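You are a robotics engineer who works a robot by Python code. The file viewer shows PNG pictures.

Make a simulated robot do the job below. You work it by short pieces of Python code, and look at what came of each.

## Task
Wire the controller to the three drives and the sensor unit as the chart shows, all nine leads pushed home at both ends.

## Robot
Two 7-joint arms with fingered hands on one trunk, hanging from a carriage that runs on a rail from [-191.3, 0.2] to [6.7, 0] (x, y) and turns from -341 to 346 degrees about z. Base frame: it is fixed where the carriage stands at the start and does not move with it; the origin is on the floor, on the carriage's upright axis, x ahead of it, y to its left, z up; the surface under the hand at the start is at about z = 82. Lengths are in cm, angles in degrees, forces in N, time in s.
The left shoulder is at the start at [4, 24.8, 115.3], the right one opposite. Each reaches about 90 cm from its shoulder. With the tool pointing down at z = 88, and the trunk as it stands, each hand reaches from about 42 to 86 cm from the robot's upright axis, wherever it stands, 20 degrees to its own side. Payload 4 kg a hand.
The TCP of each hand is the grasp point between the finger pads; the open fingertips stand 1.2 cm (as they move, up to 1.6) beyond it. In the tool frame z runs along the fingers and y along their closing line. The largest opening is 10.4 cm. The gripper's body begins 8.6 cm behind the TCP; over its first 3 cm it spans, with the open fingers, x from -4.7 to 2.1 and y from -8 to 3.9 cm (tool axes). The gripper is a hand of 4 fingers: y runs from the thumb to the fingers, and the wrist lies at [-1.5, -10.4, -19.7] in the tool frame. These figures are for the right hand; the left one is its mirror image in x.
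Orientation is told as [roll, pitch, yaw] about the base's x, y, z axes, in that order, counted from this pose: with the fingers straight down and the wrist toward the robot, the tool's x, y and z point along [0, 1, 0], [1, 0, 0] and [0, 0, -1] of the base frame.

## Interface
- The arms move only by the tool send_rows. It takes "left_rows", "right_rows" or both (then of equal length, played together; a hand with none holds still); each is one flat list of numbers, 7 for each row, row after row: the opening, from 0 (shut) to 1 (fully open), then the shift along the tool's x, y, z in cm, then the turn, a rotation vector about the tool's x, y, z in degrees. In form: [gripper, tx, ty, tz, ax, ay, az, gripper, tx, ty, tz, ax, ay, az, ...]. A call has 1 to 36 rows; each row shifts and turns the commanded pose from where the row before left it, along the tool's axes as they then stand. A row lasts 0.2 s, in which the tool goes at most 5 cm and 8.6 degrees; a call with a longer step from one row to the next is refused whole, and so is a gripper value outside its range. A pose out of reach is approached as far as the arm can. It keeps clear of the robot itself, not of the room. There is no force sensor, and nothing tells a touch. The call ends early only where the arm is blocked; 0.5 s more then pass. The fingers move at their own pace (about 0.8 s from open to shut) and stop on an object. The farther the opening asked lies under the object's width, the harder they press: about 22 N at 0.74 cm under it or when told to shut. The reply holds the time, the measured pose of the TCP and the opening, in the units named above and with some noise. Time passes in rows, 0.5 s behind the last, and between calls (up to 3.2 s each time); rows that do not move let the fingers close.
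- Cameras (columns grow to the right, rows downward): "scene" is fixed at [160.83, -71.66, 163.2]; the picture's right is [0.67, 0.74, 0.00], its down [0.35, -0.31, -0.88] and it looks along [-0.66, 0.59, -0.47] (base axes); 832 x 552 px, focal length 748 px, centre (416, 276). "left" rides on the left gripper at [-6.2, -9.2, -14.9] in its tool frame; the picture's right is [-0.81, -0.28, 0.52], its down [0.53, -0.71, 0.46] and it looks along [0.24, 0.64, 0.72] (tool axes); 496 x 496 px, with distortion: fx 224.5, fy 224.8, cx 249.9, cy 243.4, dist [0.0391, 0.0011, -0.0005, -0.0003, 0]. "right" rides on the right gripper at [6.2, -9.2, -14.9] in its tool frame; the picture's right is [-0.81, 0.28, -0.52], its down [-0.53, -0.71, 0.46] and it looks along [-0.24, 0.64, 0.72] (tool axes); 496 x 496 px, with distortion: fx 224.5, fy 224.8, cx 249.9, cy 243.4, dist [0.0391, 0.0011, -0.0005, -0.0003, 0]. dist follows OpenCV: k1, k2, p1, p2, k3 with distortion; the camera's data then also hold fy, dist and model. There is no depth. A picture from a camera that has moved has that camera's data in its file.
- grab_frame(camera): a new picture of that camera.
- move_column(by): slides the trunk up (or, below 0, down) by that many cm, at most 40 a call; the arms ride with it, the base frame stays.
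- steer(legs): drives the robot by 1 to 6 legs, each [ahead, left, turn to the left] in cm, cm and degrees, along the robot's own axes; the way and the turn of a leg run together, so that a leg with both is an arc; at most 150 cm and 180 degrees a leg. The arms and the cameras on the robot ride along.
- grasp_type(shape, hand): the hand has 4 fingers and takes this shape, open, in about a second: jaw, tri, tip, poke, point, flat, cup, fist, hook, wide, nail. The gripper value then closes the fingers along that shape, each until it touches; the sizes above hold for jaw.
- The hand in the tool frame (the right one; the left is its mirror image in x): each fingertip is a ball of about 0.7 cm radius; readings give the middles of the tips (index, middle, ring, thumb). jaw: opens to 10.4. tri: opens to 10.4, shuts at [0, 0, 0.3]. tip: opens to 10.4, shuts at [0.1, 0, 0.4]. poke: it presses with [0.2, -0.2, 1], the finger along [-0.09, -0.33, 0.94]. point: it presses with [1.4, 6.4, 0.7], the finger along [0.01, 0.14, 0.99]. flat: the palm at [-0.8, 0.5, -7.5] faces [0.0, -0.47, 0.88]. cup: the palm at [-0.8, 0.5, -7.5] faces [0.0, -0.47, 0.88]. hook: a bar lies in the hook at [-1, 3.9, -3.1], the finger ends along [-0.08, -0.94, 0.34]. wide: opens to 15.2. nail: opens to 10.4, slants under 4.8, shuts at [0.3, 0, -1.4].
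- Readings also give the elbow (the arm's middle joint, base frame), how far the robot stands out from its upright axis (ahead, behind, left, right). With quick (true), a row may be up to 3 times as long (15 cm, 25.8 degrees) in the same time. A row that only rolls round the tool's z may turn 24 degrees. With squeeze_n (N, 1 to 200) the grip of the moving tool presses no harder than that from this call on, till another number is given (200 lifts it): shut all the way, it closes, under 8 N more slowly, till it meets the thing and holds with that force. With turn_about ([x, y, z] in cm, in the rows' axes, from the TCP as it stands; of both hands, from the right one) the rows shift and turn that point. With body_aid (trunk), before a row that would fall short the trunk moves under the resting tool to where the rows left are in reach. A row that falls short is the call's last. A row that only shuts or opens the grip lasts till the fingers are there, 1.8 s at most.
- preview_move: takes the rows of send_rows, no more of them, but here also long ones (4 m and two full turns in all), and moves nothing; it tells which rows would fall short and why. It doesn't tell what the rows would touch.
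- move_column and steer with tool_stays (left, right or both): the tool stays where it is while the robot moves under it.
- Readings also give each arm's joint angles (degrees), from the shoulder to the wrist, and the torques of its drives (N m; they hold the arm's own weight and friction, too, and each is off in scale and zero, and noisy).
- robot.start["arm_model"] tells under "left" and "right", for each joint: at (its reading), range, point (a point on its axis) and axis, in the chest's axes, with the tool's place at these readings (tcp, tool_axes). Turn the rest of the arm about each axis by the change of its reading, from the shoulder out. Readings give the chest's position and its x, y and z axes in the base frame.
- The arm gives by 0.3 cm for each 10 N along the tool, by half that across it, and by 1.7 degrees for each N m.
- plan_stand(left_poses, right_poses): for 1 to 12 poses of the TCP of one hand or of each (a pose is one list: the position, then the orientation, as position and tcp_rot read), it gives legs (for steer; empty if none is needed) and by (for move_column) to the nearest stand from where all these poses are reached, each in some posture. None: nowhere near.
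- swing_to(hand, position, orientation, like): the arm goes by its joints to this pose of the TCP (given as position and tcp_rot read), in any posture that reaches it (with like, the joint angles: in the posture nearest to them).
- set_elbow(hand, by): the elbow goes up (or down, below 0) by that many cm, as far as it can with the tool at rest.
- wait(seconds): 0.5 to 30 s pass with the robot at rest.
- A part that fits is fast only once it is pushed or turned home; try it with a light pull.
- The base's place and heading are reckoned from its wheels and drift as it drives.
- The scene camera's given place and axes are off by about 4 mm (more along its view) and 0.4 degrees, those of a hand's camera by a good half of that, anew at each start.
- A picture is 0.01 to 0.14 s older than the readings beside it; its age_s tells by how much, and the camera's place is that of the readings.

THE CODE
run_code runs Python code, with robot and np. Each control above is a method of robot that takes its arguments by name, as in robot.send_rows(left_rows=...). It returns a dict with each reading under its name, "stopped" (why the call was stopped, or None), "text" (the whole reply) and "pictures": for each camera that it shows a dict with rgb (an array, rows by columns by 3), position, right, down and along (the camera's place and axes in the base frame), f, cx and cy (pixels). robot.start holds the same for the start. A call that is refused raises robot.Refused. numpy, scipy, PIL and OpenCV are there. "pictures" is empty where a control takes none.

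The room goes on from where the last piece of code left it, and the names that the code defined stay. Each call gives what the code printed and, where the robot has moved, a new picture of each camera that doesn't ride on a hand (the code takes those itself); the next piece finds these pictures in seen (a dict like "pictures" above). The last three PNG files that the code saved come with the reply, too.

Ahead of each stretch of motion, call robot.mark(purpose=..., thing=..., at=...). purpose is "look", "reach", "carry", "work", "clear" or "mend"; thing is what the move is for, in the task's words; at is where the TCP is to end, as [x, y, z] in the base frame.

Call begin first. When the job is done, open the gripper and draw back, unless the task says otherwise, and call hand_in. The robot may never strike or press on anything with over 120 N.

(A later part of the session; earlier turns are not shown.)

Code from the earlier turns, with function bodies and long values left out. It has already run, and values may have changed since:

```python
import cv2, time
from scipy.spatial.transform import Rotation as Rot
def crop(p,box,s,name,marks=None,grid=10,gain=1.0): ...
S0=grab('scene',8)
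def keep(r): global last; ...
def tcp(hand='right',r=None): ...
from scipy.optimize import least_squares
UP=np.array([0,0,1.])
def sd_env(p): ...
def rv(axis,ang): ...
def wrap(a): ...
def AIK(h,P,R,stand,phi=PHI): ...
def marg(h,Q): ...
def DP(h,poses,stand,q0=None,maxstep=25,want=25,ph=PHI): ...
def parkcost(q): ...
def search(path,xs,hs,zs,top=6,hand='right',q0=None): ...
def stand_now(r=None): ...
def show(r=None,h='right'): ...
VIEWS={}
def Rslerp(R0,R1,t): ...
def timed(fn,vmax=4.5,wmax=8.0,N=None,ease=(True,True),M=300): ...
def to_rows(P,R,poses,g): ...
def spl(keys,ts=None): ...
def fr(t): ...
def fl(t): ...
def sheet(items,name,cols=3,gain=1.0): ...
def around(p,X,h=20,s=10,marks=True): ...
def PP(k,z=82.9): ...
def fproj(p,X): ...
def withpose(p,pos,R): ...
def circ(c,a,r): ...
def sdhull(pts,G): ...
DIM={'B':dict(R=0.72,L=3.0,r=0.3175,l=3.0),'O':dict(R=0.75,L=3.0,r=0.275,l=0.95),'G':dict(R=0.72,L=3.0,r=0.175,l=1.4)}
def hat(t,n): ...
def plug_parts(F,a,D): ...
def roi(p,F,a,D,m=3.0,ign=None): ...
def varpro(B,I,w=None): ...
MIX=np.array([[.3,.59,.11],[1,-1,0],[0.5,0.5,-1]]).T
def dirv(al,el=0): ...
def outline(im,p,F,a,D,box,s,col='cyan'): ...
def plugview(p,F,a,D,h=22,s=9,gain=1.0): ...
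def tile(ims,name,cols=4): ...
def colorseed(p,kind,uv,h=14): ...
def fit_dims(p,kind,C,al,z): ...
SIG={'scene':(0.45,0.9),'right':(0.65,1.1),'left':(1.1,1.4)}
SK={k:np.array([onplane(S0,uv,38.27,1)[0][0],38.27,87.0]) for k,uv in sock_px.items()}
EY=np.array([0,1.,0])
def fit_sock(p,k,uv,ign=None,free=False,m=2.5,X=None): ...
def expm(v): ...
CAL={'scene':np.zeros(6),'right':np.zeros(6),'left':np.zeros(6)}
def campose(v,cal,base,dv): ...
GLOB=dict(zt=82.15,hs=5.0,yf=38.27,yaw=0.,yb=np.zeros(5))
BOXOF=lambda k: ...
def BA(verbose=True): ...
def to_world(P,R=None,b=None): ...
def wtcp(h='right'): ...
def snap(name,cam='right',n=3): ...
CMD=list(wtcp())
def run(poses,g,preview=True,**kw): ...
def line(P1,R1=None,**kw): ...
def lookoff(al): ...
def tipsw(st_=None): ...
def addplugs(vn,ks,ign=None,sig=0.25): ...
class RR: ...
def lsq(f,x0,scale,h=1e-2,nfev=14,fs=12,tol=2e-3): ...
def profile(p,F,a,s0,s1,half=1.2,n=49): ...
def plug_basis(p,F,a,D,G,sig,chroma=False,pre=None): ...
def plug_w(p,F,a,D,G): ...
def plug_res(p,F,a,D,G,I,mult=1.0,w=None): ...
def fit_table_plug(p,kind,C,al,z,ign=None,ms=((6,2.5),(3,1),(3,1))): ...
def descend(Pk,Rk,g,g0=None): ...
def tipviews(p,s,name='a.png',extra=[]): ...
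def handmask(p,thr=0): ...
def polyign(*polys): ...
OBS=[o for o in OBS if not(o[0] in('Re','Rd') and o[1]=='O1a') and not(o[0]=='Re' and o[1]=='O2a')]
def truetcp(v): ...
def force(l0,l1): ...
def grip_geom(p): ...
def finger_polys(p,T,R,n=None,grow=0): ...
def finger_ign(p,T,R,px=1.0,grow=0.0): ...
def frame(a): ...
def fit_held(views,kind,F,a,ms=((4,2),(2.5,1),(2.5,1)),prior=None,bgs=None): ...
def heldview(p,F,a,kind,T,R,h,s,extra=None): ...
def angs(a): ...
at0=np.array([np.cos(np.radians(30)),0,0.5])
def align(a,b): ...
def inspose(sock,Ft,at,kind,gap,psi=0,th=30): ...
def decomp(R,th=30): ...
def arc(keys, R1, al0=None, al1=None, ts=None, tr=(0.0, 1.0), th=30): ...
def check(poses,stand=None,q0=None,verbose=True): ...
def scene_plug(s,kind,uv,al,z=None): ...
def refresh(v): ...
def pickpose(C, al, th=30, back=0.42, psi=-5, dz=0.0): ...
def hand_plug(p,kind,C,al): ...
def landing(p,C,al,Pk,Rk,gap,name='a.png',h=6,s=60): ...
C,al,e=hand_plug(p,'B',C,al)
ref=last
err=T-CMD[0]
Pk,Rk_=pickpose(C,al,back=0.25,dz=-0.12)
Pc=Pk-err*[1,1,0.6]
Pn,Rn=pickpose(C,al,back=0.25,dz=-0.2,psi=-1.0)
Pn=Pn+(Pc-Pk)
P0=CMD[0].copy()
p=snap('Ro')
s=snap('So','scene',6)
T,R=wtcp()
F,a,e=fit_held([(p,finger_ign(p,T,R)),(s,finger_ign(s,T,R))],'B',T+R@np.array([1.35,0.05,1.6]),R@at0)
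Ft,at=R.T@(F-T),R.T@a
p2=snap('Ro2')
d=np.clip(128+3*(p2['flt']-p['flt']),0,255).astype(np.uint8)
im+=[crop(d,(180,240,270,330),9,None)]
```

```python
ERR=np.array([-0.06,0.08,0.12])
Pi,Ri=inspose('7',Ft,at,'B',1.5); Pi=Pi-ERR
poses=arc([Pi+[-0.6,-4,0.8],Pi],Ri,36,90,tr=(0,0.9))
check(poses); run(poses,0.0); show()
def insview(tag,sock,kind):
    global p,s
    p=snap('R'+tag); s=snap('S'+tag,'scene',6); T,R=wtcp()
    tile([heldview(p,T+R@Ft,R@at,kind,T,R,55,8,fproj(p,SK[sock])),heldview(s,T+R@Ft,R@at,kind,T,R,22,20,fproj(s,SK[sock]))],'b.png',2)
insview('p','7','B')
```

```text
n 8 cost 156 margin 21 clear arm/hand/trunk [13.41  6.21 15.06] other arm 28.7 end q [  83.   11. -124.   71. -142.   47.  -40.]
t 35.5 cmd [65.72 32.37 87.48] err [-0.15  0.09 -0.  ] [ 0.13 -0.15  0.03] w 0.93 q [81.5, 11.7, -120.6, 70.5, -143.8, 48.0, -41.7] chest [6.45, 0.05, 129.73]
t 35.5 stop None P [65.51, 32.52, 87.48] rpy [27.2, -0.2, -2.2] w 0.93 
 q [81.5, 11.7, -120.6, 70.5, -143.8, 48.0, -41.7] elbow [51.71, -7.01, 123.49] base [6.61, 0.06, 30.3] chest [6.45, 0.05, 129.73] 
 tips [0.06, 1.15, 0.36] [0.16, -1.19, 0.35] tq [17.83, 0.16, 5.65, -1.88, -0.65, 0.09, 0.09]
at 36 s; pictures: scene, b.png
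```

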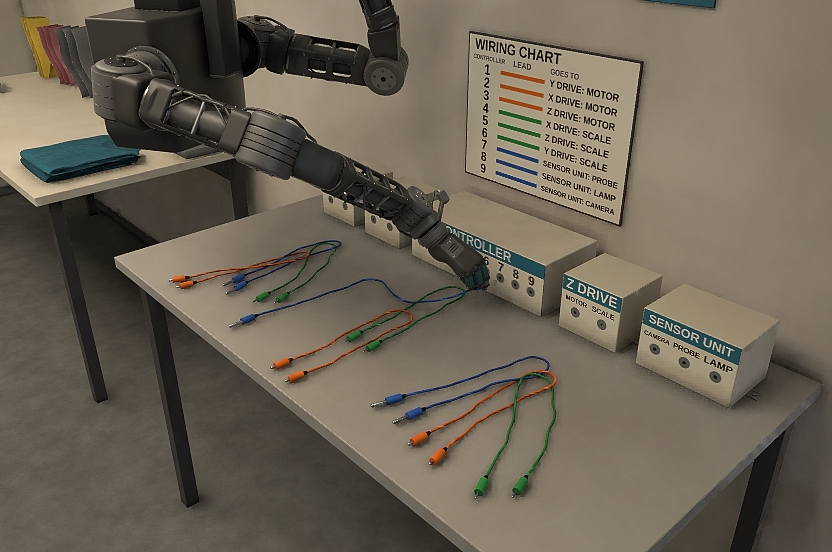

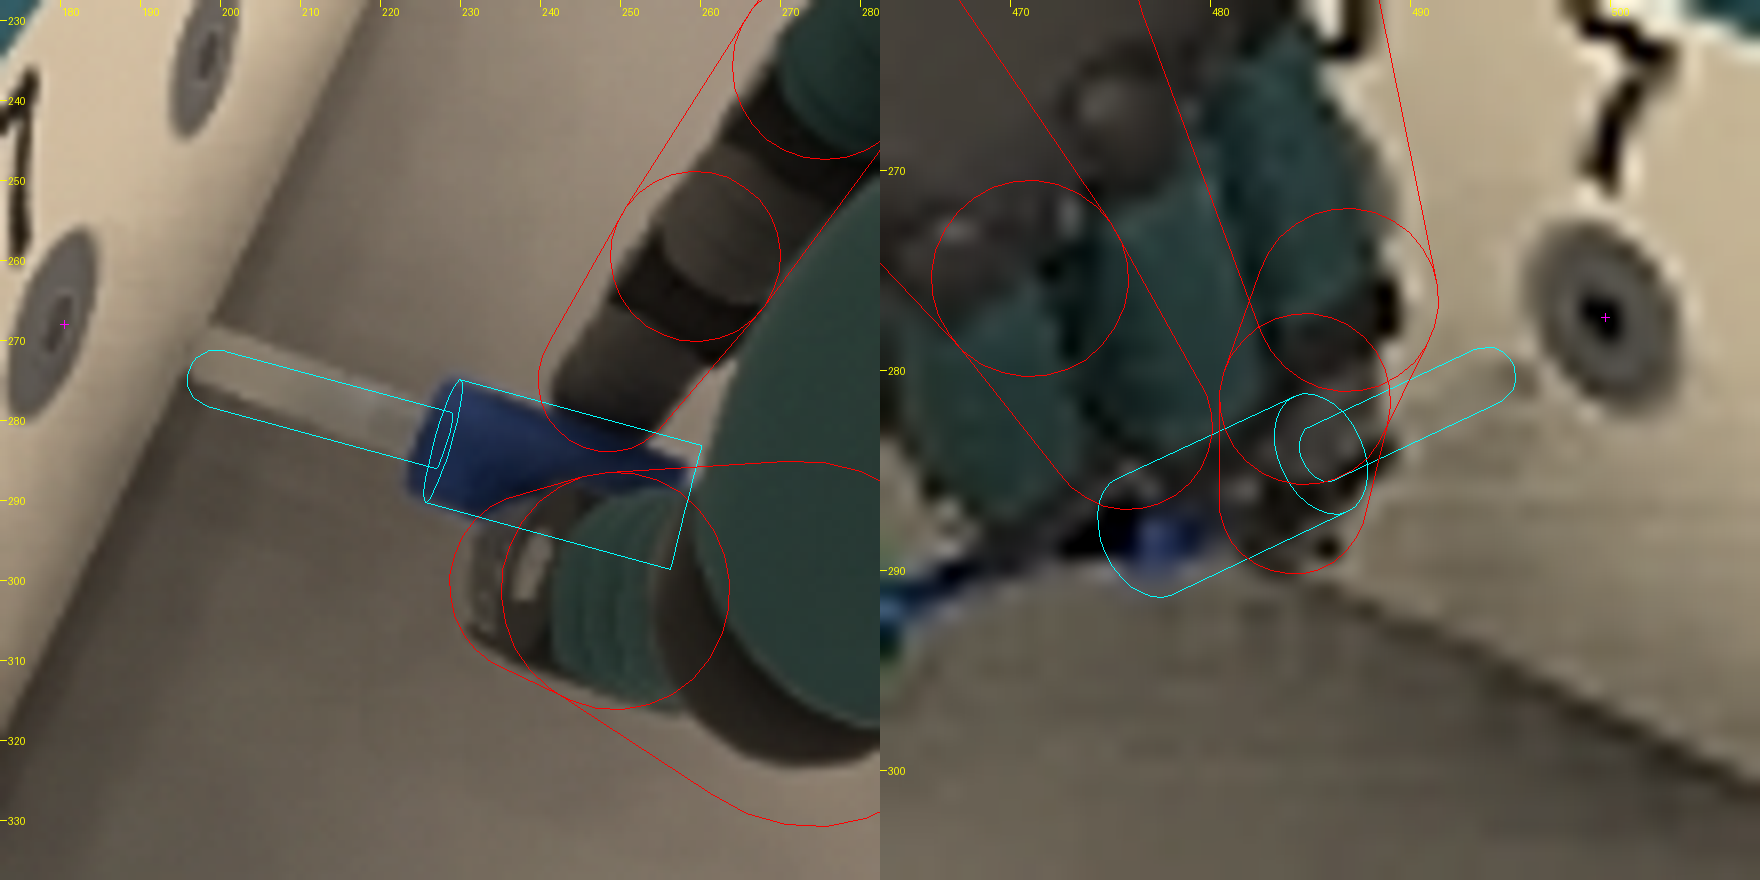

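```python
# constant mount of the right camera, from the views so far
ms_=[]
for k,v in VIEWS.items():
    if v['cam']=='right':
        T_,R_=tcp('right',v['state']); ms_.append(np.r_[R_.T@(v['pos0']-T_),np.degrees(Rot.from_matrix(R_.T@v['R0']).as_rotvec())]); print(k,ms_[-1])
ms_=np.array(ms_); MOUNT=(np.median(ms_[:,:3],0),Rot.from_rotvec(np.radians(np.median(ms_[:,3:],0))).as_matrix())
def tool_of(p):
    c=CAL['right']; R0_=p['R']@expm(np.radians(c[3:])).T; pos0=p['position']-R0_@c[:3]; R=R0_@MOUNT[1].T
    return pos0-R@MOUNT[0],R
def stretch(p,box,s,lo=None,hi=None,marks=None,src=None,grid=10):
    I=p['flt'] if src is None else src; x0,y0,x1,y1=[int(v) for v in box]; sub=I[y0:y1,x0:x1]
    lo=np.percentile(sub,1) if lo is None else lo; hi=np.percentile(sub,99) if hi is None else hi
    return crop(np.clip((I-lo)/(hi-lo)*255,0,255).astype(np.uint8),box,s,None,marks=marks,grid=grid)
p=snap('Rp',n=8); s=snap('Sp','scene',16)
ratio=s['flt']/(S0['flt']+3)*128
tile([stretch(p,(170,250,250,305),12,50,130),stretch(s,(476,268,508,290),30,40,170,grid=5),stretch(s,(476,268,508,290),30,70,140,src=ratio,grid=5)],'a.png',2)
```

```text
R0 [  6.29  -9.1  -15.07 -33.35  48.21 142.43]
Ra [  6.15  -9.09 -14.92 -33.26  48.23 142.54]
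Rb [  6.22  -9.36 -14.91 -33.35  48.07 142.44]
Rc [  6.16  -9.14 -15.01 -33.42  48.19 142.6 ]
Rd [  6.17  -9.18 -15.02 -33.37  48.32 142.47]
Re [  6.02  -9.3  -14.89 -33.37  48.23 142.5 ]
Rf [  5.99  -9.17 -14.89 -33.43  48.25 142.47]
Rg [  5.99  -9.17 -14.89 -33.43  48.25 142.47]
Rh [  6.14  -9.24 -14.87 -33.21  48.25 142.51]
Ri [  6.15  -9.25 -14.86 -33.29  48.28 142.48]
Rj [  6.12  -9.19 -14.81 -33.16  48.27 142.56]
Rk [  6.32  -9.34 -14.91 -33.31  48.19 142.45]
Rl [  6.05  -9.19 -14.8  -33.51  48.21 142.43]
Rm [  6.28  -9.36 -15.04 -33.4   48.19 142.62]
Rn [  6.28  -9.01 -14.88 -33.48  48.18 142.49]
Ro [  6.22  -9.13 -14.92 -33.55  48.2  142.52]
Ro2 [  6.21  -9.13 -14.93 -33.49  48.21 142.51]
Rp [  6.35  -9.35 -14.95 -33.48  48.22 142.48]
at 36 s; pictures: a.png
```

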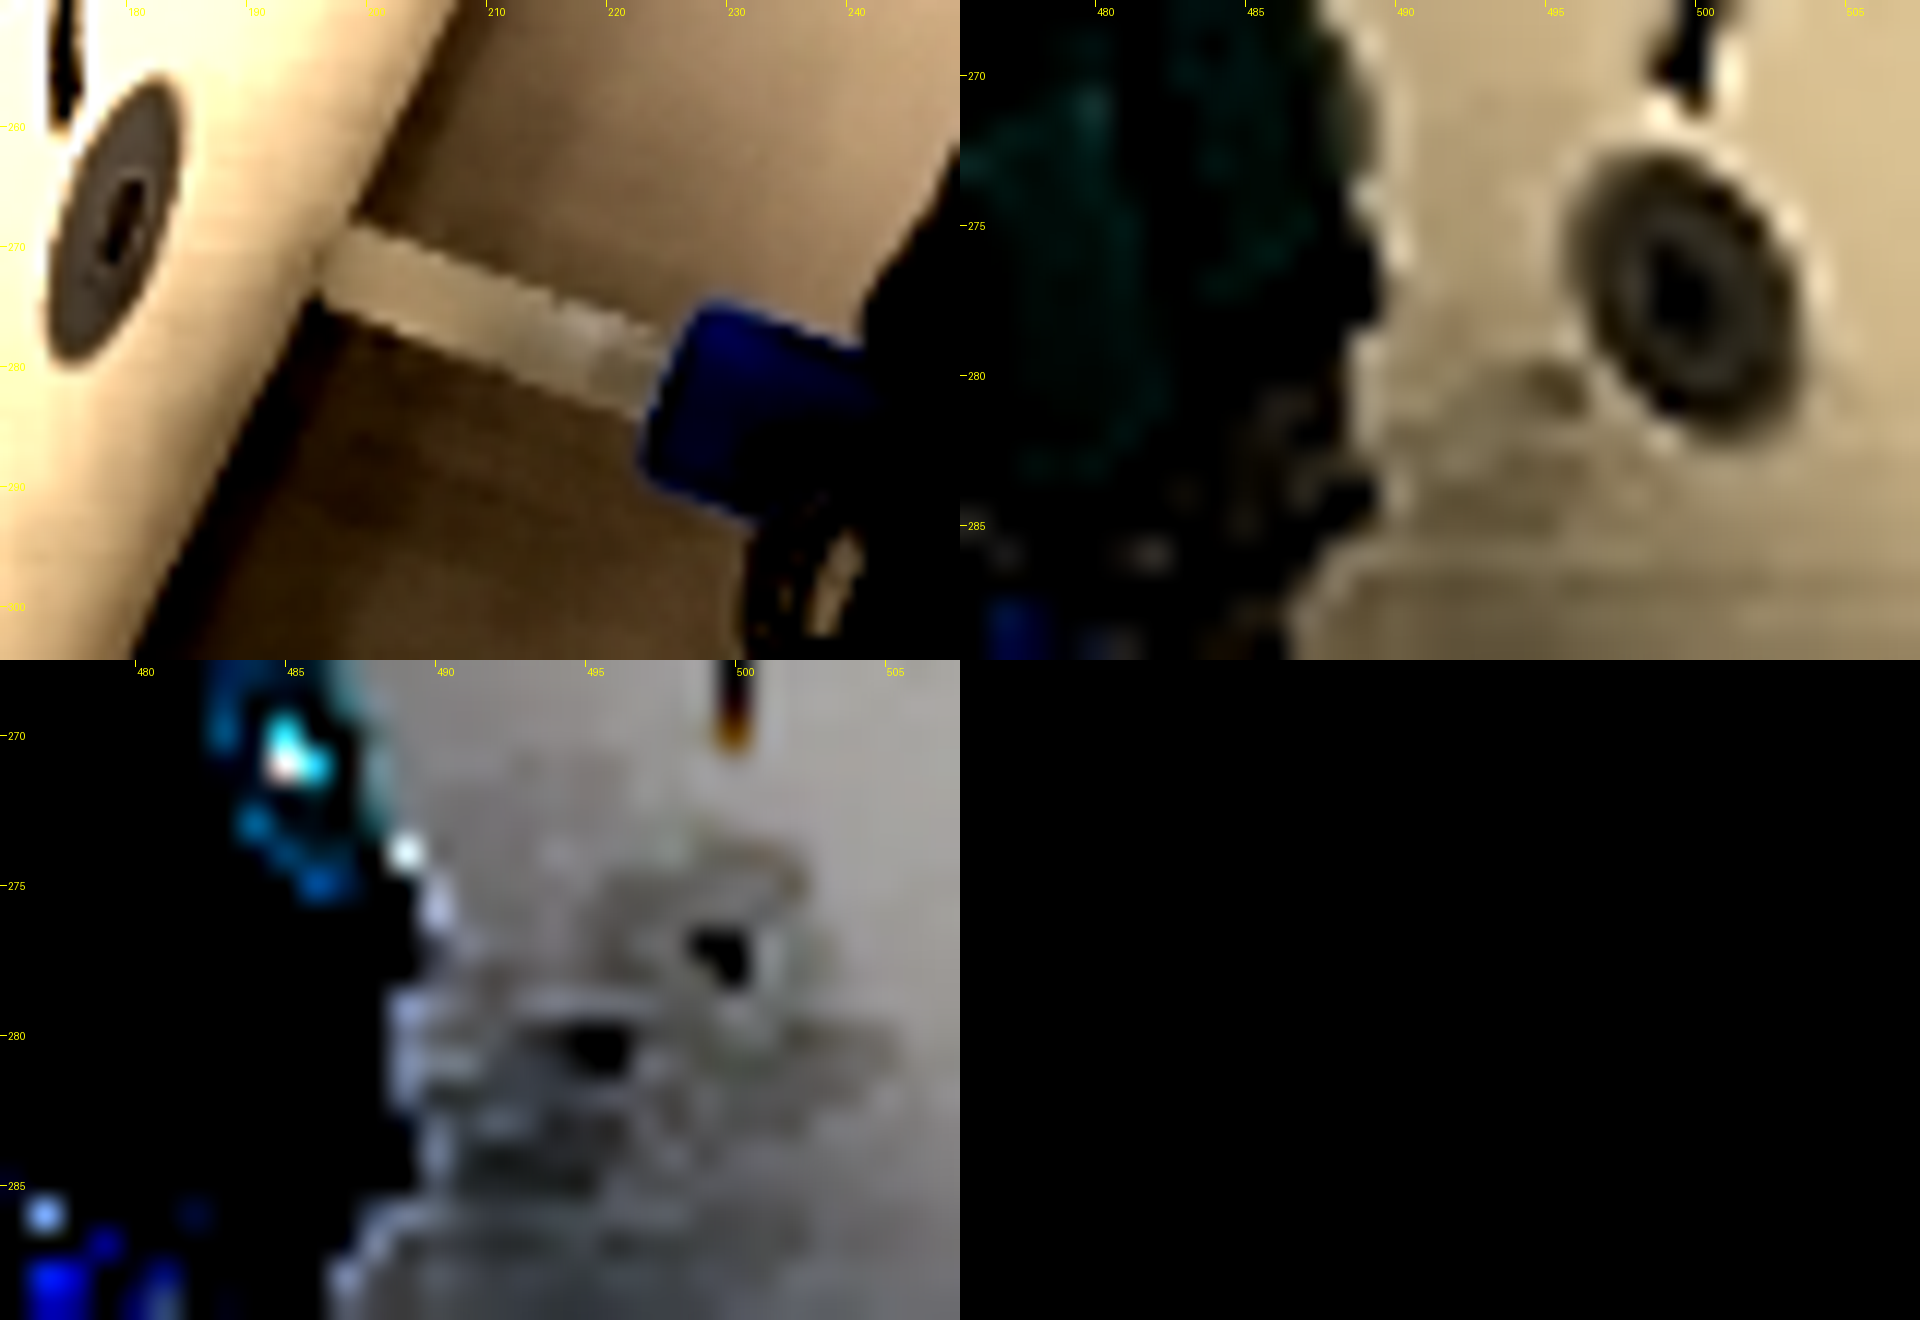

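```python
def plug_w(p,F,a,D,G):
    if 'hl' not in p:
        Y=p['flt']@MIX[:,0]; hl=((Y-cv2.medianBlur(Y.astype(np.float32),5))>22)|(Y>205)
        p['hl']=cv2.dilate(hl.astype(np.uint8),np.ones((3,3),np.uint8))>0
    sd=sdhull(fproj(p,plug_parts(F,a,D)['pin']),G); h=p['hl'][G[:,1].astype(int),G[:,0].astype(int)]
    inpin=sd<1.2; w=np.where(inpin,0.6 if (h&inpin).sum()<0.08*max(1,inpin.sum()) else 0.12,0.7); return np.where(h&inpin,0.05,w)
PLUGGED=[]
def hand_ign(p):
    T,R=tool_of(p); polys=finger_polys(p,T,R,None,0.15); return lambda G: np.any([sdhull(q,G)<1 for q in polys],0)
def locate(p,near,extra_ign=None,name=None,maxd=27,add=True,verbose=True):
    # pose of the hand camera from the free sockets in view
    obs=[]; hi=hand_ign(p)
    ign=hi if extra_ign is None else (lambda G: hi(G)|extra_ign(G))
    for k in SK:
        if k in PLUGGED or abs(SK[k][0]-SK[near][0])>maxd: continue
        if ((SK[k]-p['position'])@p['R'])[2]<4: continue
        ring=fproj(p,circ(SK[k],EY,1.1))
        if ring.min()<2 or ring.max()>493 or ign(ring).mean()>0.35: continue
        if any(np.linalg.norm(np.cross(SK[j]-EY*t-p['position'],(SK[k]-p['position'])/np.linalg.norm(SK[k]-p['position'])))<1.2 for j in PLUGGED for t in(0.3,1.5,2.7)): continue
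        x,e=fit_sock(p,k,fproj(p,SK[k])[0],ign,X=SK[k]) if False else fit_sock2(p,k,ign)
        if e<12: obs.append((k,x))
    X=np.array([SK[k] for k,_ in obs]); U=np.array([x for _,x in obs]); pos,R=p['position'],p['R']
    T0=tool_of(p)[0]
    def cam(d): Rd=expm(np.radians(d[3:])); return withpose(p,T0+Rd@(pos-T0)+d[:3],Rd@R)
    r=least_squares(lambda d:np.r_[((fproj(cam(d),X)-U)/0.1).ravel(),d[:3]/0.25,d[3:5]/0.08,d[5]/0.2],np.zeros(6),loss='soft_l1',f_scale=2)
    q=cam(r.x); cov=np.linalg.inv(r.jac.T@r.jac)
    if verbose: print('located on',[k for k,_ in obs],'shift',r.x,'sd',np.sqrt(np.diag(cov))[:3].round(3),'res',np.abs(fproj(q,X)-U).max().round(2))
    if add and name:
        OBS[:]=[o for o in OBS if o[0]!=name]+[(name,'s'+k,x,0.12) for k,x in obs]
    return q
def fit_sock2(p,k,ign):
    uv=fproj(p,SK[k])[0]; best=None
    for it in range(2):
        x,e=fit_sock(p,k,uv,ign,m=4.5 if it==0 else 2.5); uv=x[:2]
    return uv,e
RD=1.08; SIG['right']=(0.5,1.05)
def plug_ign(p,F,a,kind,px=2):
    pr=[fproj(p,v) for k,v in plug_parts(F,a,DIM[kind]).items() if k in('body','pin')]; return lambda G: np.any([sdhull(q,G)<px for q in pr],0)
To,Ro=tool_of(VIEWS['Ro']); Fo=np.array([64.77,21.22,87.26]); Ft,at=Ro.T@(Fo-To),Ro.T@dirv(38.78,3.07); print(Ft,at)
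T,R=tool_of(p); q=locate(p,'7',plug_ign(p,T+R@Ft,R@at,'B',4),'Rp'); T,R=tool_of(q)
def face_ign(p,px=2.5):
    # pixels near the box's lower edge and on the face
    poly=fproj(p,np.array([[x,SK['5'][1]-0.25,z] for x in np.linspace(p['position'][0]+3,p['position'][0]+16,6) for z in(GLOB['zt'],GLOB['zt']+9)]))
    return lambda G: sdhull(poly,G)<px
def hand_prior(T,R,Ft,at,sdep=0.06,spitch=1.5):
    u=np.cross(R@at,R[:,1]); u/=np.linalg.norm(u); pin0=T+R@(Ft-at*Ft[0]/at[0]); a0=R@at
    def f(F,a):
        pin=F-a*((F-pin0)@a); return 12*np.array([(pin-pin0)@u/sdep,np.degrees((a-a0)@u)/spitch])
    return f
fi=finger_ign(q,T,R,1.0,-0.08); gi=face_ign(q); ig=lambda G: fi(G)|gi(G)
def report(F,a,kind,sock):
    tip=F+a*DIM[kind]['l']; d=tip-SK[sock]; print('tip-socket',d.round(3),'yaw %.1f pitch %.1f'%(angs(a)[0]-90,angs(a)[1])); return d
for sp in (1.5,20):
    F,a,e=fit_held([(q,ig)],'B',T+R@Ft,R@at,prior=hand_prior(T,R,Ft,at,0.06,sp)); print(e,R.T@(F-T),R.T@a); report(F,a,'B','7')
    print('scene tip centre',fproj(s,F+a*2.63),'rear',fproj(s,F-a*2.75))
    if sp==1.5: F1,a1=F,a
tile([heldview(q,F1,a1,'B',T,R,55,8,fproj(q,SK['7'])),heldview(s,F1,a1,'B',T,R,22,20,fproj(s,SK['7']))],'b.png',2)
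```

```text
[1.3  0.05 1.69] [ 0.89 -0.04  0.45]
located on ['5', '6', '7', '8', '9', 'Zm', 'Zs'] shift [ 0.03 -0.1  -0.04 -0.   -0.04 -0.03] sd [0.01 0.01 0.02] res 0.1
3.4610570051523744 [1.31 0.24 1.74] [0.89 0.06 0.46]
tip-socket [ 0.22 -1.47 -0.13] yaw -5.7 pitch -0.4
scene tip centre [[494.86 280.77]] rear [[475.99 287.7 ]]
3.444636426413454 [1.24 0.31 1.82] [0.84 0.1  0.53]
tip-socket [ 0.41 -1.52 -0.47] yaw -8.2 pitch -4.8
scene tip centre [[495.21 282.41]] rear [[475.79 287.2 ]]
at 36 s; pictures: b.png
```

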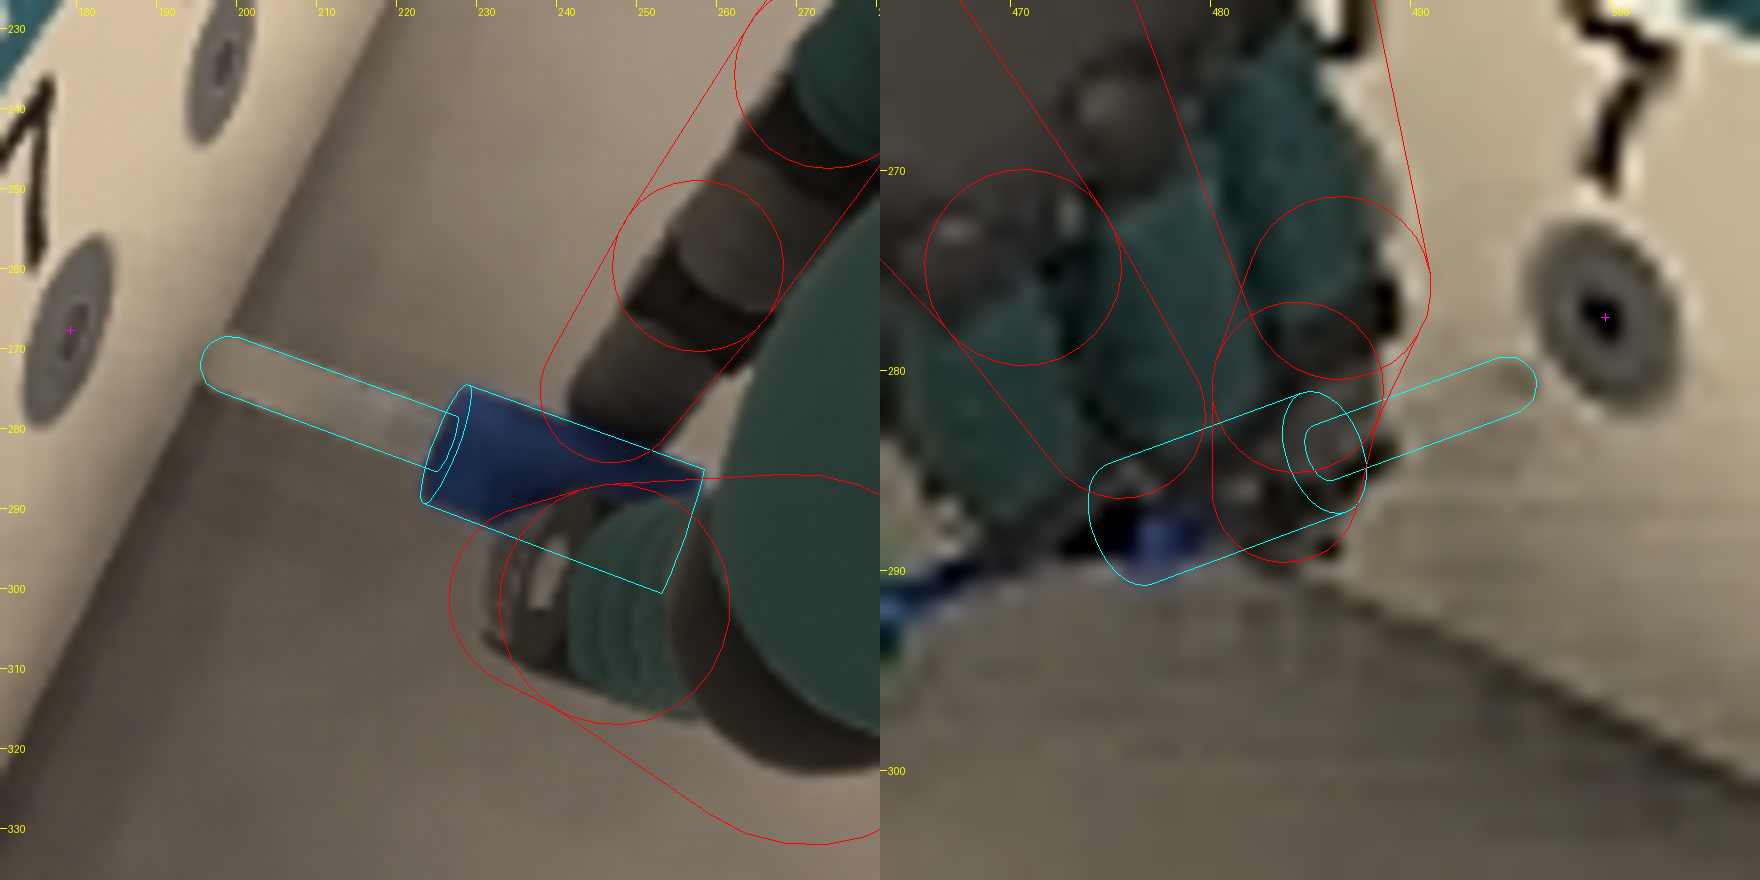

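```python
def corrected(F,a,kind,sock,gap,off=(0,0)):
    # commanded pose that puts the pin's tip on the socket's axis, gap in front of the face
    tip=F+a*DIM[kind]['l']; Rc_=align(a,EY); goal=SK[sock]-EY*gap+[off[0],0,off[1]]
    return CMD[0]+(goal+Rc_@(T-tip)-T),Rc_@CMD[1]
F,a=F1+[0.02,0,-0.03],a1; Ft,at=R.T@(F-T),R.T@a
Pn,Rn=corrected(F,a,'B','7',0.3)
robot.mark(purpose='carry',thing='blue lead to controller 7',at=[float(v) for v in Pn])
run([(CMD[0]+(Pn-CMD[0])*0.6,Rslerp(CMD[1],Rn,0.7)),(Pn,Rn)],0.0); show()
def measure(tag,sock,kind,n=6,scene=True,sp=1.0,sdep=0.05):
    global p,s,q,T,R,F,a,Ft,at
    p=snap('R'+tag,n=n); T,R=tool_of(p)
    q=locate(p,sock,plug_ign(p,T+R@Ft,R@at,kind,3),'R'+tag); T,R=tool_of(q)
    fi=finger_ign(q,T,R,1.0,-0.08); gi=face_ign(q); ig=lambda G: fi(G)|gi(G)
    F,a,e=fit_held([(q,ig)],kind,T+R@Ft,R@at,prior=hand_prior(T,R,Ft,at,sdep,sp)); Ft,at=R.T@(F-T),R.T@a
    print('rms %.1f'%e,'Ft',Ft,'at',at); d=report(F,a,kind,sock)
    ims=[heldview(q,F,a,kind,T,R,50,8,fproj(q,SK[sock]))]
    if scene:
        s=snap('S'+tag,'scene',8); ims.append(heldview(s,F,a,kind,T,R,20,20,fproj(s,SK[sock])))
        c=np.round(fproj(q,F)[0]); ims.append(stretch(q,(c[0]-50,c[1]-30,c[0]+16,c[1]+20),12))
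        c=np.round(fproj(s,F)[0]); ims.append(stretch(s,(c[0]-14,c[1]-14,c[0]+18,c[1]+10),25,grid=5))
    tile(ims,'b.png',2); return d
d=measure('q','7','B')
```

```text
t 36.5 cmd [65.98 33.5  87.61] err [-0.18 -0.02  0.07] [0.25 0.08 0.02] w 0.79 q [81.6, 11.7, -120.9, 68.4, -143.5, 41.8, -46.2] chest [6.45, 0.06, 129.73]
t 36.5 stop None P [65.73, 33.53, 87.68] rpy [27.7, 0.0, 3.5] w 0.79 
 q [81.6, 11.7, -120.9, 68.4, -143.5, 41.8, -46.2] elbow [51.71, -7.01, 123.49] base [6.6, 0.06, 30.3] chest [6.45, 0.06, 129.73] 
 tips [0.06, 1.15, 0.36] [0.16, -1.19, 0.35] tq [18.15, 0.24, 6.44, -1.95, -0.41, -0.19, -0.05]
located on ['5', '6', '7', '8', '9', 'Zm', 'Zs'] shift [-0.16 -0.02  0.08  0.   -0.   -0.06] sd [0.01 0.01 0.02] res 0.13
rms 3.4 Ft [1.29 0.28 1.79] at [0.88 0.07 0.47]
tip-socket [ 0.02 -0.31  0.03] yaw -0.8 pitch -0.2
at 36 s; pictures: scene, b.png
```

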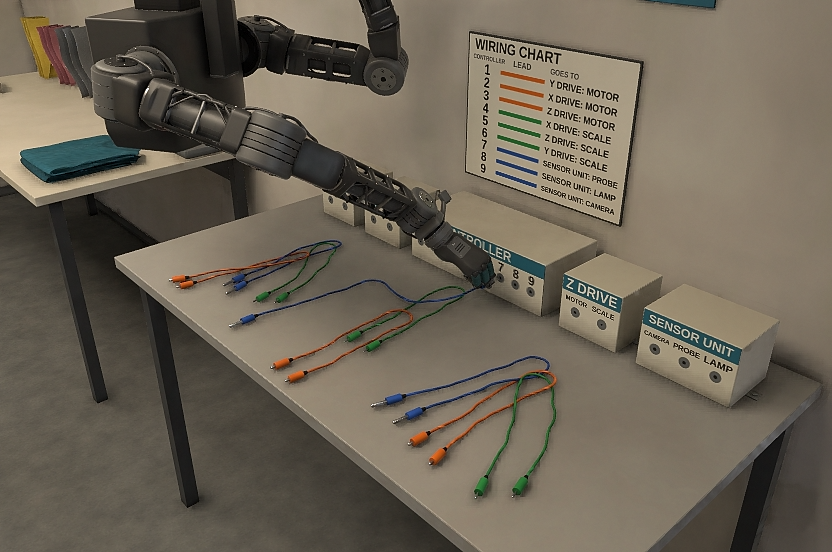

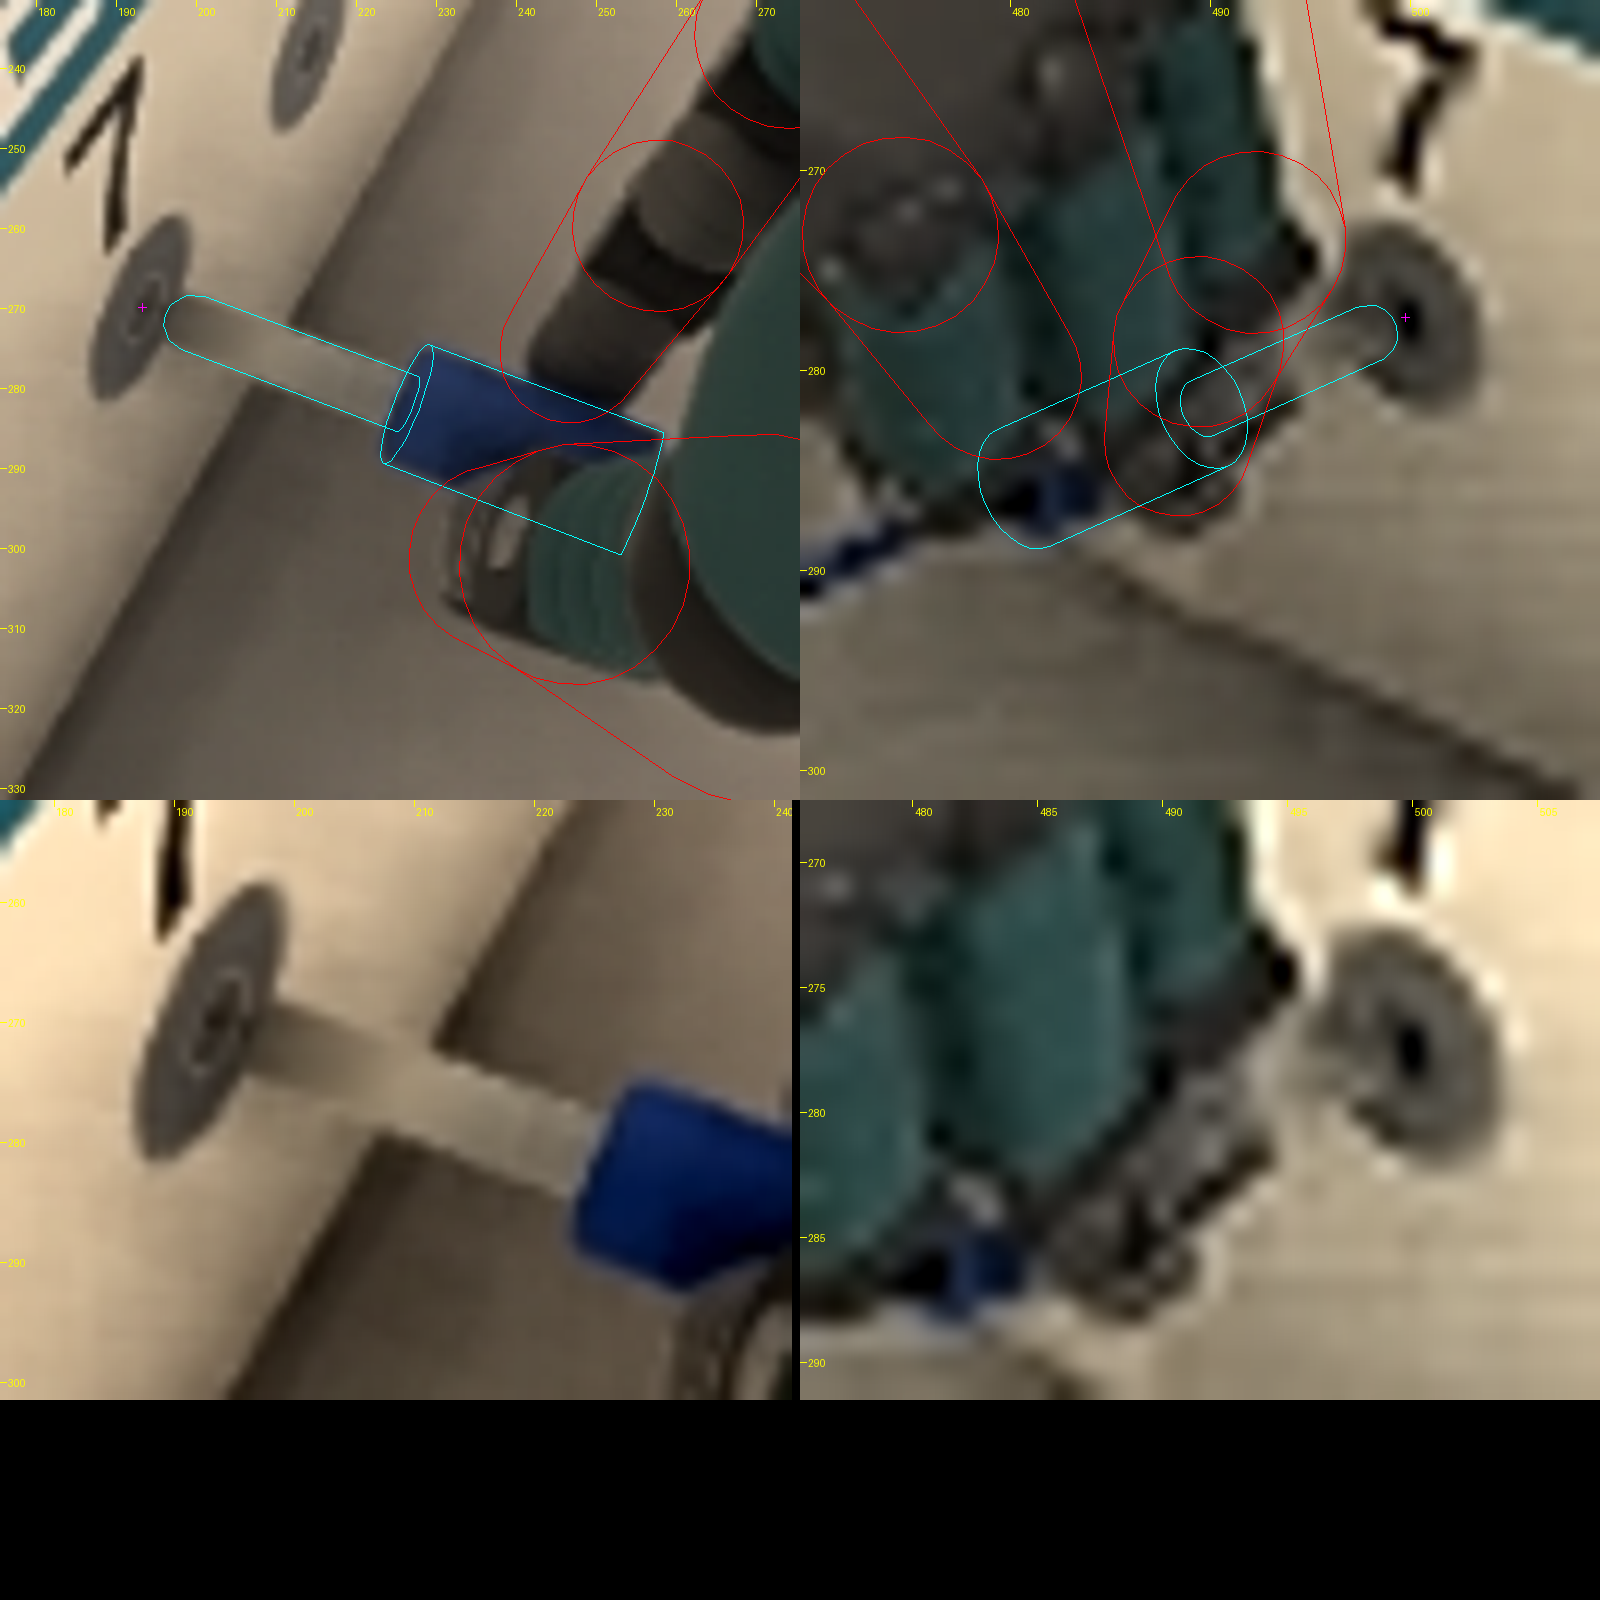

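```python
ref=last
Pn,Rn=corrected(F,a,'B','7',-0.8)
robot.mark(purpose='work',thing='blue plug into controller 7',at=[float(v) for v in Pn+EY*2.2])
P0=CMD[0].copy(); d_=Pn-P0; lat=d_*[1,0,1]
run([(P0+lat+EY*0.25,Rn),(P0+lat+EY*0.6,Rn),(Pn,Rn)],0.0); show(); print(force(ref,last))
PLUGGED.append('7')
d=measure('r','7','B',sp=3)
```

```text
t 37.4 cmd [66.02 34.6  87.57] err [0.03 0.2  0.06] [ 0.15 -0.01 -0.08] w 0.96 q [81.0, 9.8, -120.8, 65.1, -142.0, 40.4, -48.1] chest [6.45, 0.06, 129.73]
t 37.4 stop None P [65.99, 34.86, 87.63] rpy [27.8, -0.1, 4.2] w 0.96 
 q [81.0, 9.8, -120.8, 65.1, -142.0, 40.4, -48.1] elbow [51.19, -6.06, 123.21] base [6.61, 0.06, 30.3] chest [6.45, 0.06, 129.73] 
 tips [0.06, 1.15, 0.36] [0.12, -1.18, 0.25] tq [18.03, -0.98, 6.32, -1.42, -0.45, -0.07, 0.07]
(array([ 1.09,  0.72, -0.62]), array([ 0.03, -0.92, -0.17,  0.08, -0.11,  0.18,  0.14]))
located on ['5', '6', '8', '9', 'Zm', 'Zs'] shift [-0.06 -0.01  0.13  0.    0.01  0.03] sd [0.01 0.01 0.02] res 0.12
rms 3.2 Ft [1.26 0.23 1.82] at [0.87 0.05 0.49]
tip-socket [ 0.02  0.81 -0.12] yaw 1.6 pitch -1.4
at 37 s; pictures: scene, b.png
```

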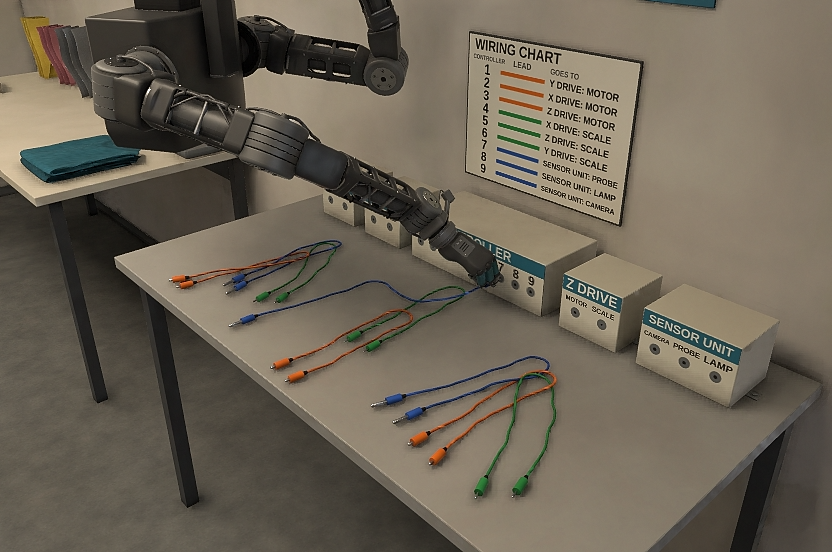

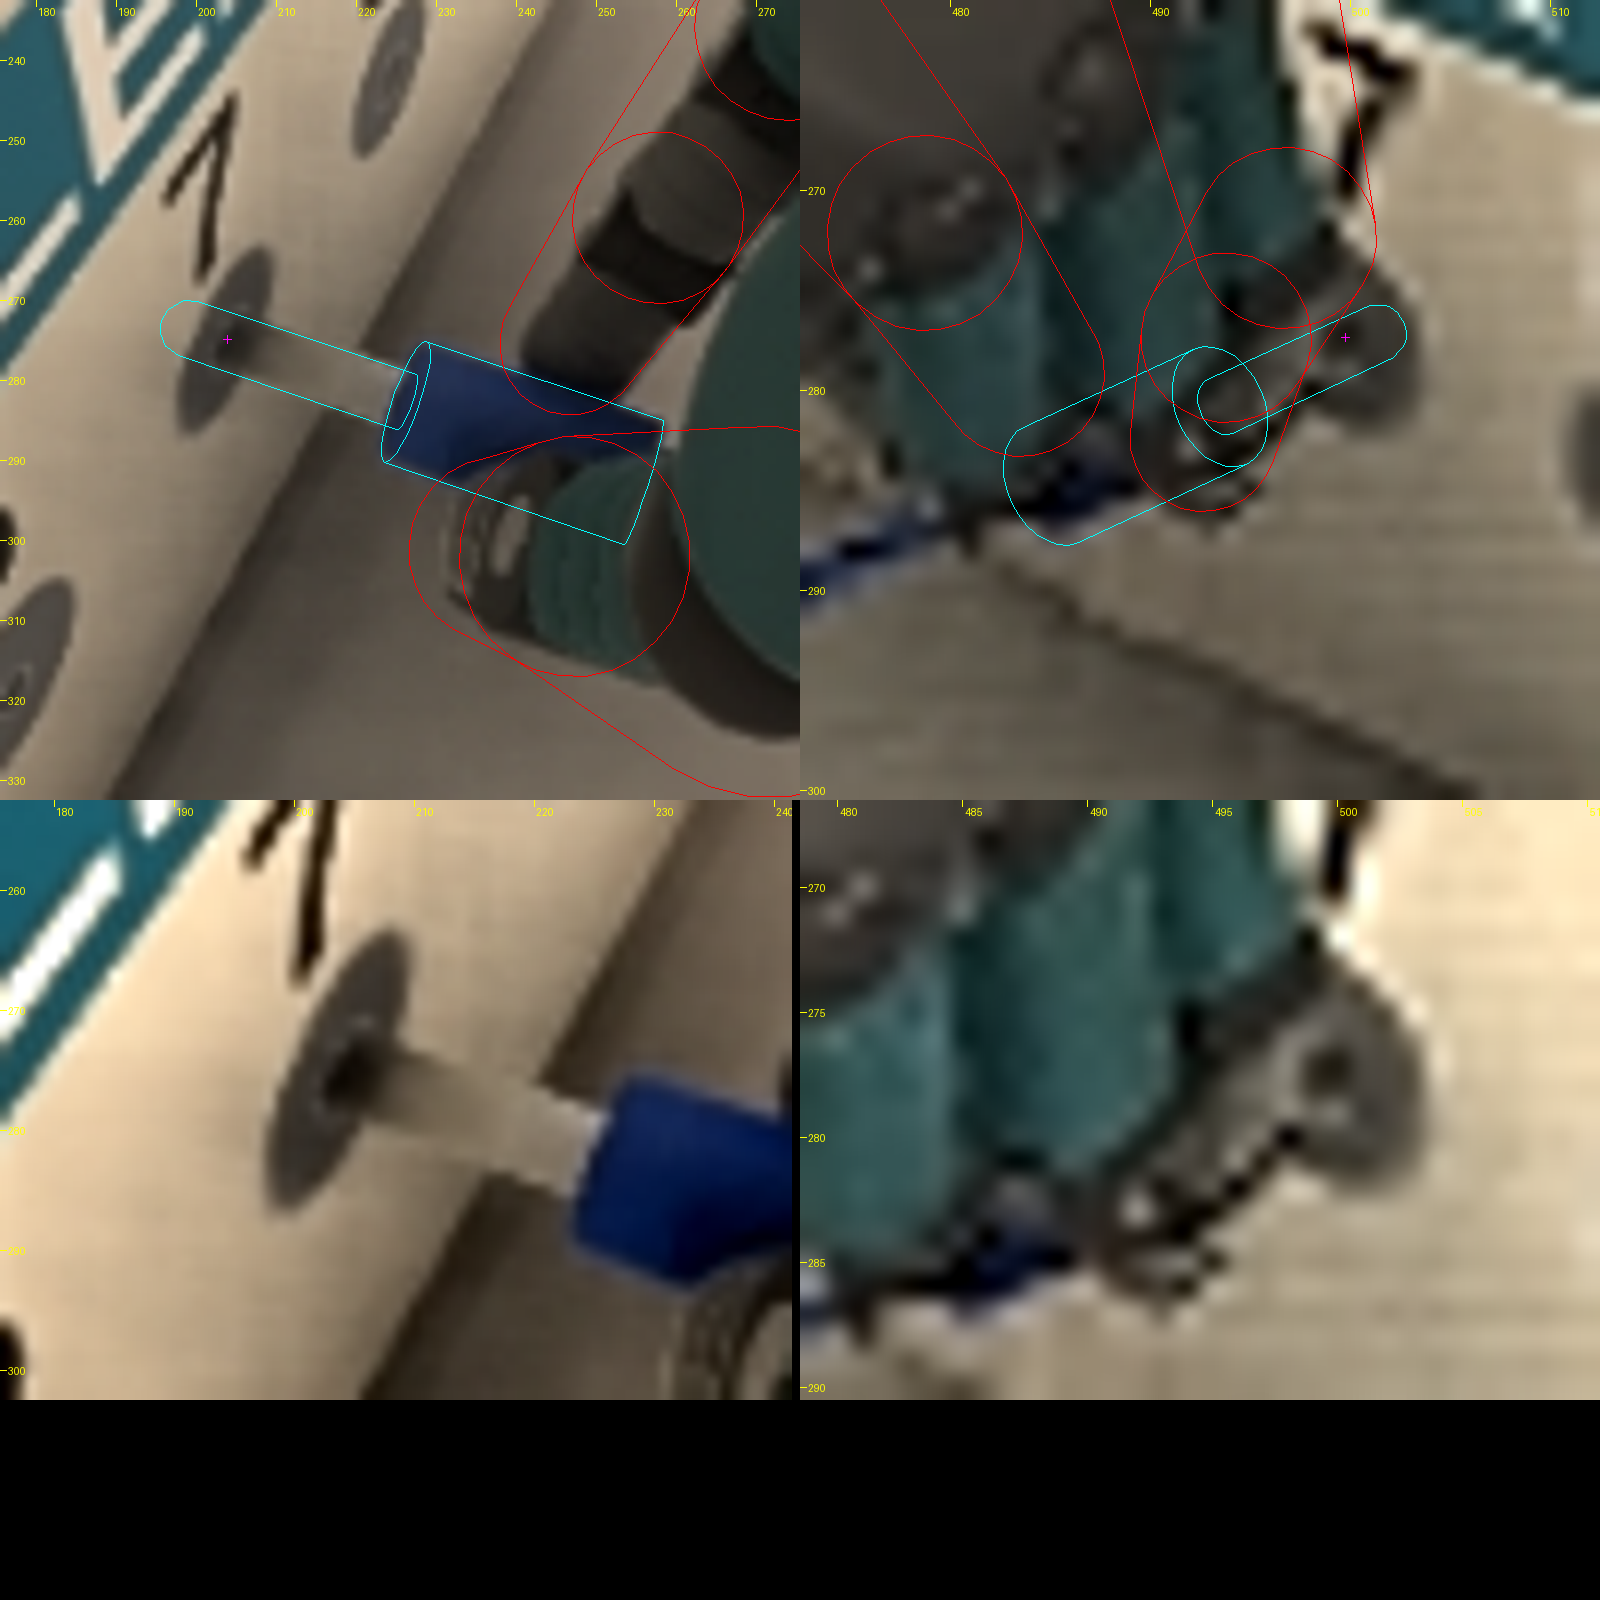

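```python
P0=CMD[0].copy(); rem=2.95-d[1]
robot.mark(purpose='work',thing='blue plug home in controller 7',at=[float(v) for v in P0+EY*rem])
run([(P0+EY*x,CMD[1]) for x in (0.6,1.3,rem-0.35,rem,rem+0.2)],0.0); show(); print(force(ref,last))
def seated(tag,sock,kind,scene=True):
    # how far the plug's front stands from the face, with the plug on the socket's axis
    global p,q,s,T,R
    p=snap('R'+tag,n=4); T,R=tool_of(p); D=DIM[kind]
    q=locate(p,sock,plug_ign(p,SK[sock]-EY*0.2,EY,kind,4),None,add=False); T,R=tool_of(q)
    c=np.round(fproj(q,SK[sock]-EY*1.2)[0]); box=(c[0]-33,c[1]-30,c[0]+33,c[1]+30)
    im=stretch(q,box,12); im2=im.copy(); outline(im2,q,SK[sock],EY,D,box,12); ims=[im,im2]
    if scene:
        s=snap('S'+tag,'scene',4); c=np.round(fproj(s,SK[sock]-EY*1.2)[0]); box=(c[0]-22,c[1]-16,c[0]+22,c[1]+16); im=crop(s,box,18,None,gain=1.3); im2=im.copy(); outline(im2,s,SK[sock],EY,D,box,18); ims+=[im,im2]
    tile(ims,'b.png',2); print('tool at',T-SK[sock],'plug front by the hand',T+R@Ft-SK[sock])
seated('s','7','B')
```

```text
t 38.8 cmd [66.02 36.93 87.57] err [ 0.02 -0.05  0.19] [-0.04 -0.13  0.02] w 0.72 q [80.1, 5.9, -120.1, 59.4, -138.8, 39.6, -51.3] chest [6.48, -0.01, 129.73]
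t 38.8 stop None P [65.98, 36.94, 87.76] rpy [27.6, -0.2, 4.3] w 0.72 
 q [80.1, 5.9, -120.1, 59.4, -138.8, 39.6, -51.3] elbow [50.23, -3.73, 122.53] base [6.61, 0.06, 30.3] chest [6.48, -0.01, 129.73] 
 tips [0.12, 0.99, 0.27] [0.07, -1.15, 0.32] tq [15.62, -3.27, 5.35, -1.63, -0.23, -0.78, 0.02]
(array([-2.52, -8.09,  8.72]), array([ 0.6 , -1.43, -0.48, -0.2 ,  0.05,  0.15,  0.03]))
located on ['5', '6', '9', 'Zm', 'Zs'] shift [-0.07 -0.01  0.09  0.   -0.   -0.  ] sd [0.01 0.01 0.02] res 0.42
tool at [-0.07 -1.68  1.12] plug front by the hand [0.02 0.3  0.1 ]
at 39 s; pictures: scene, b.png
```

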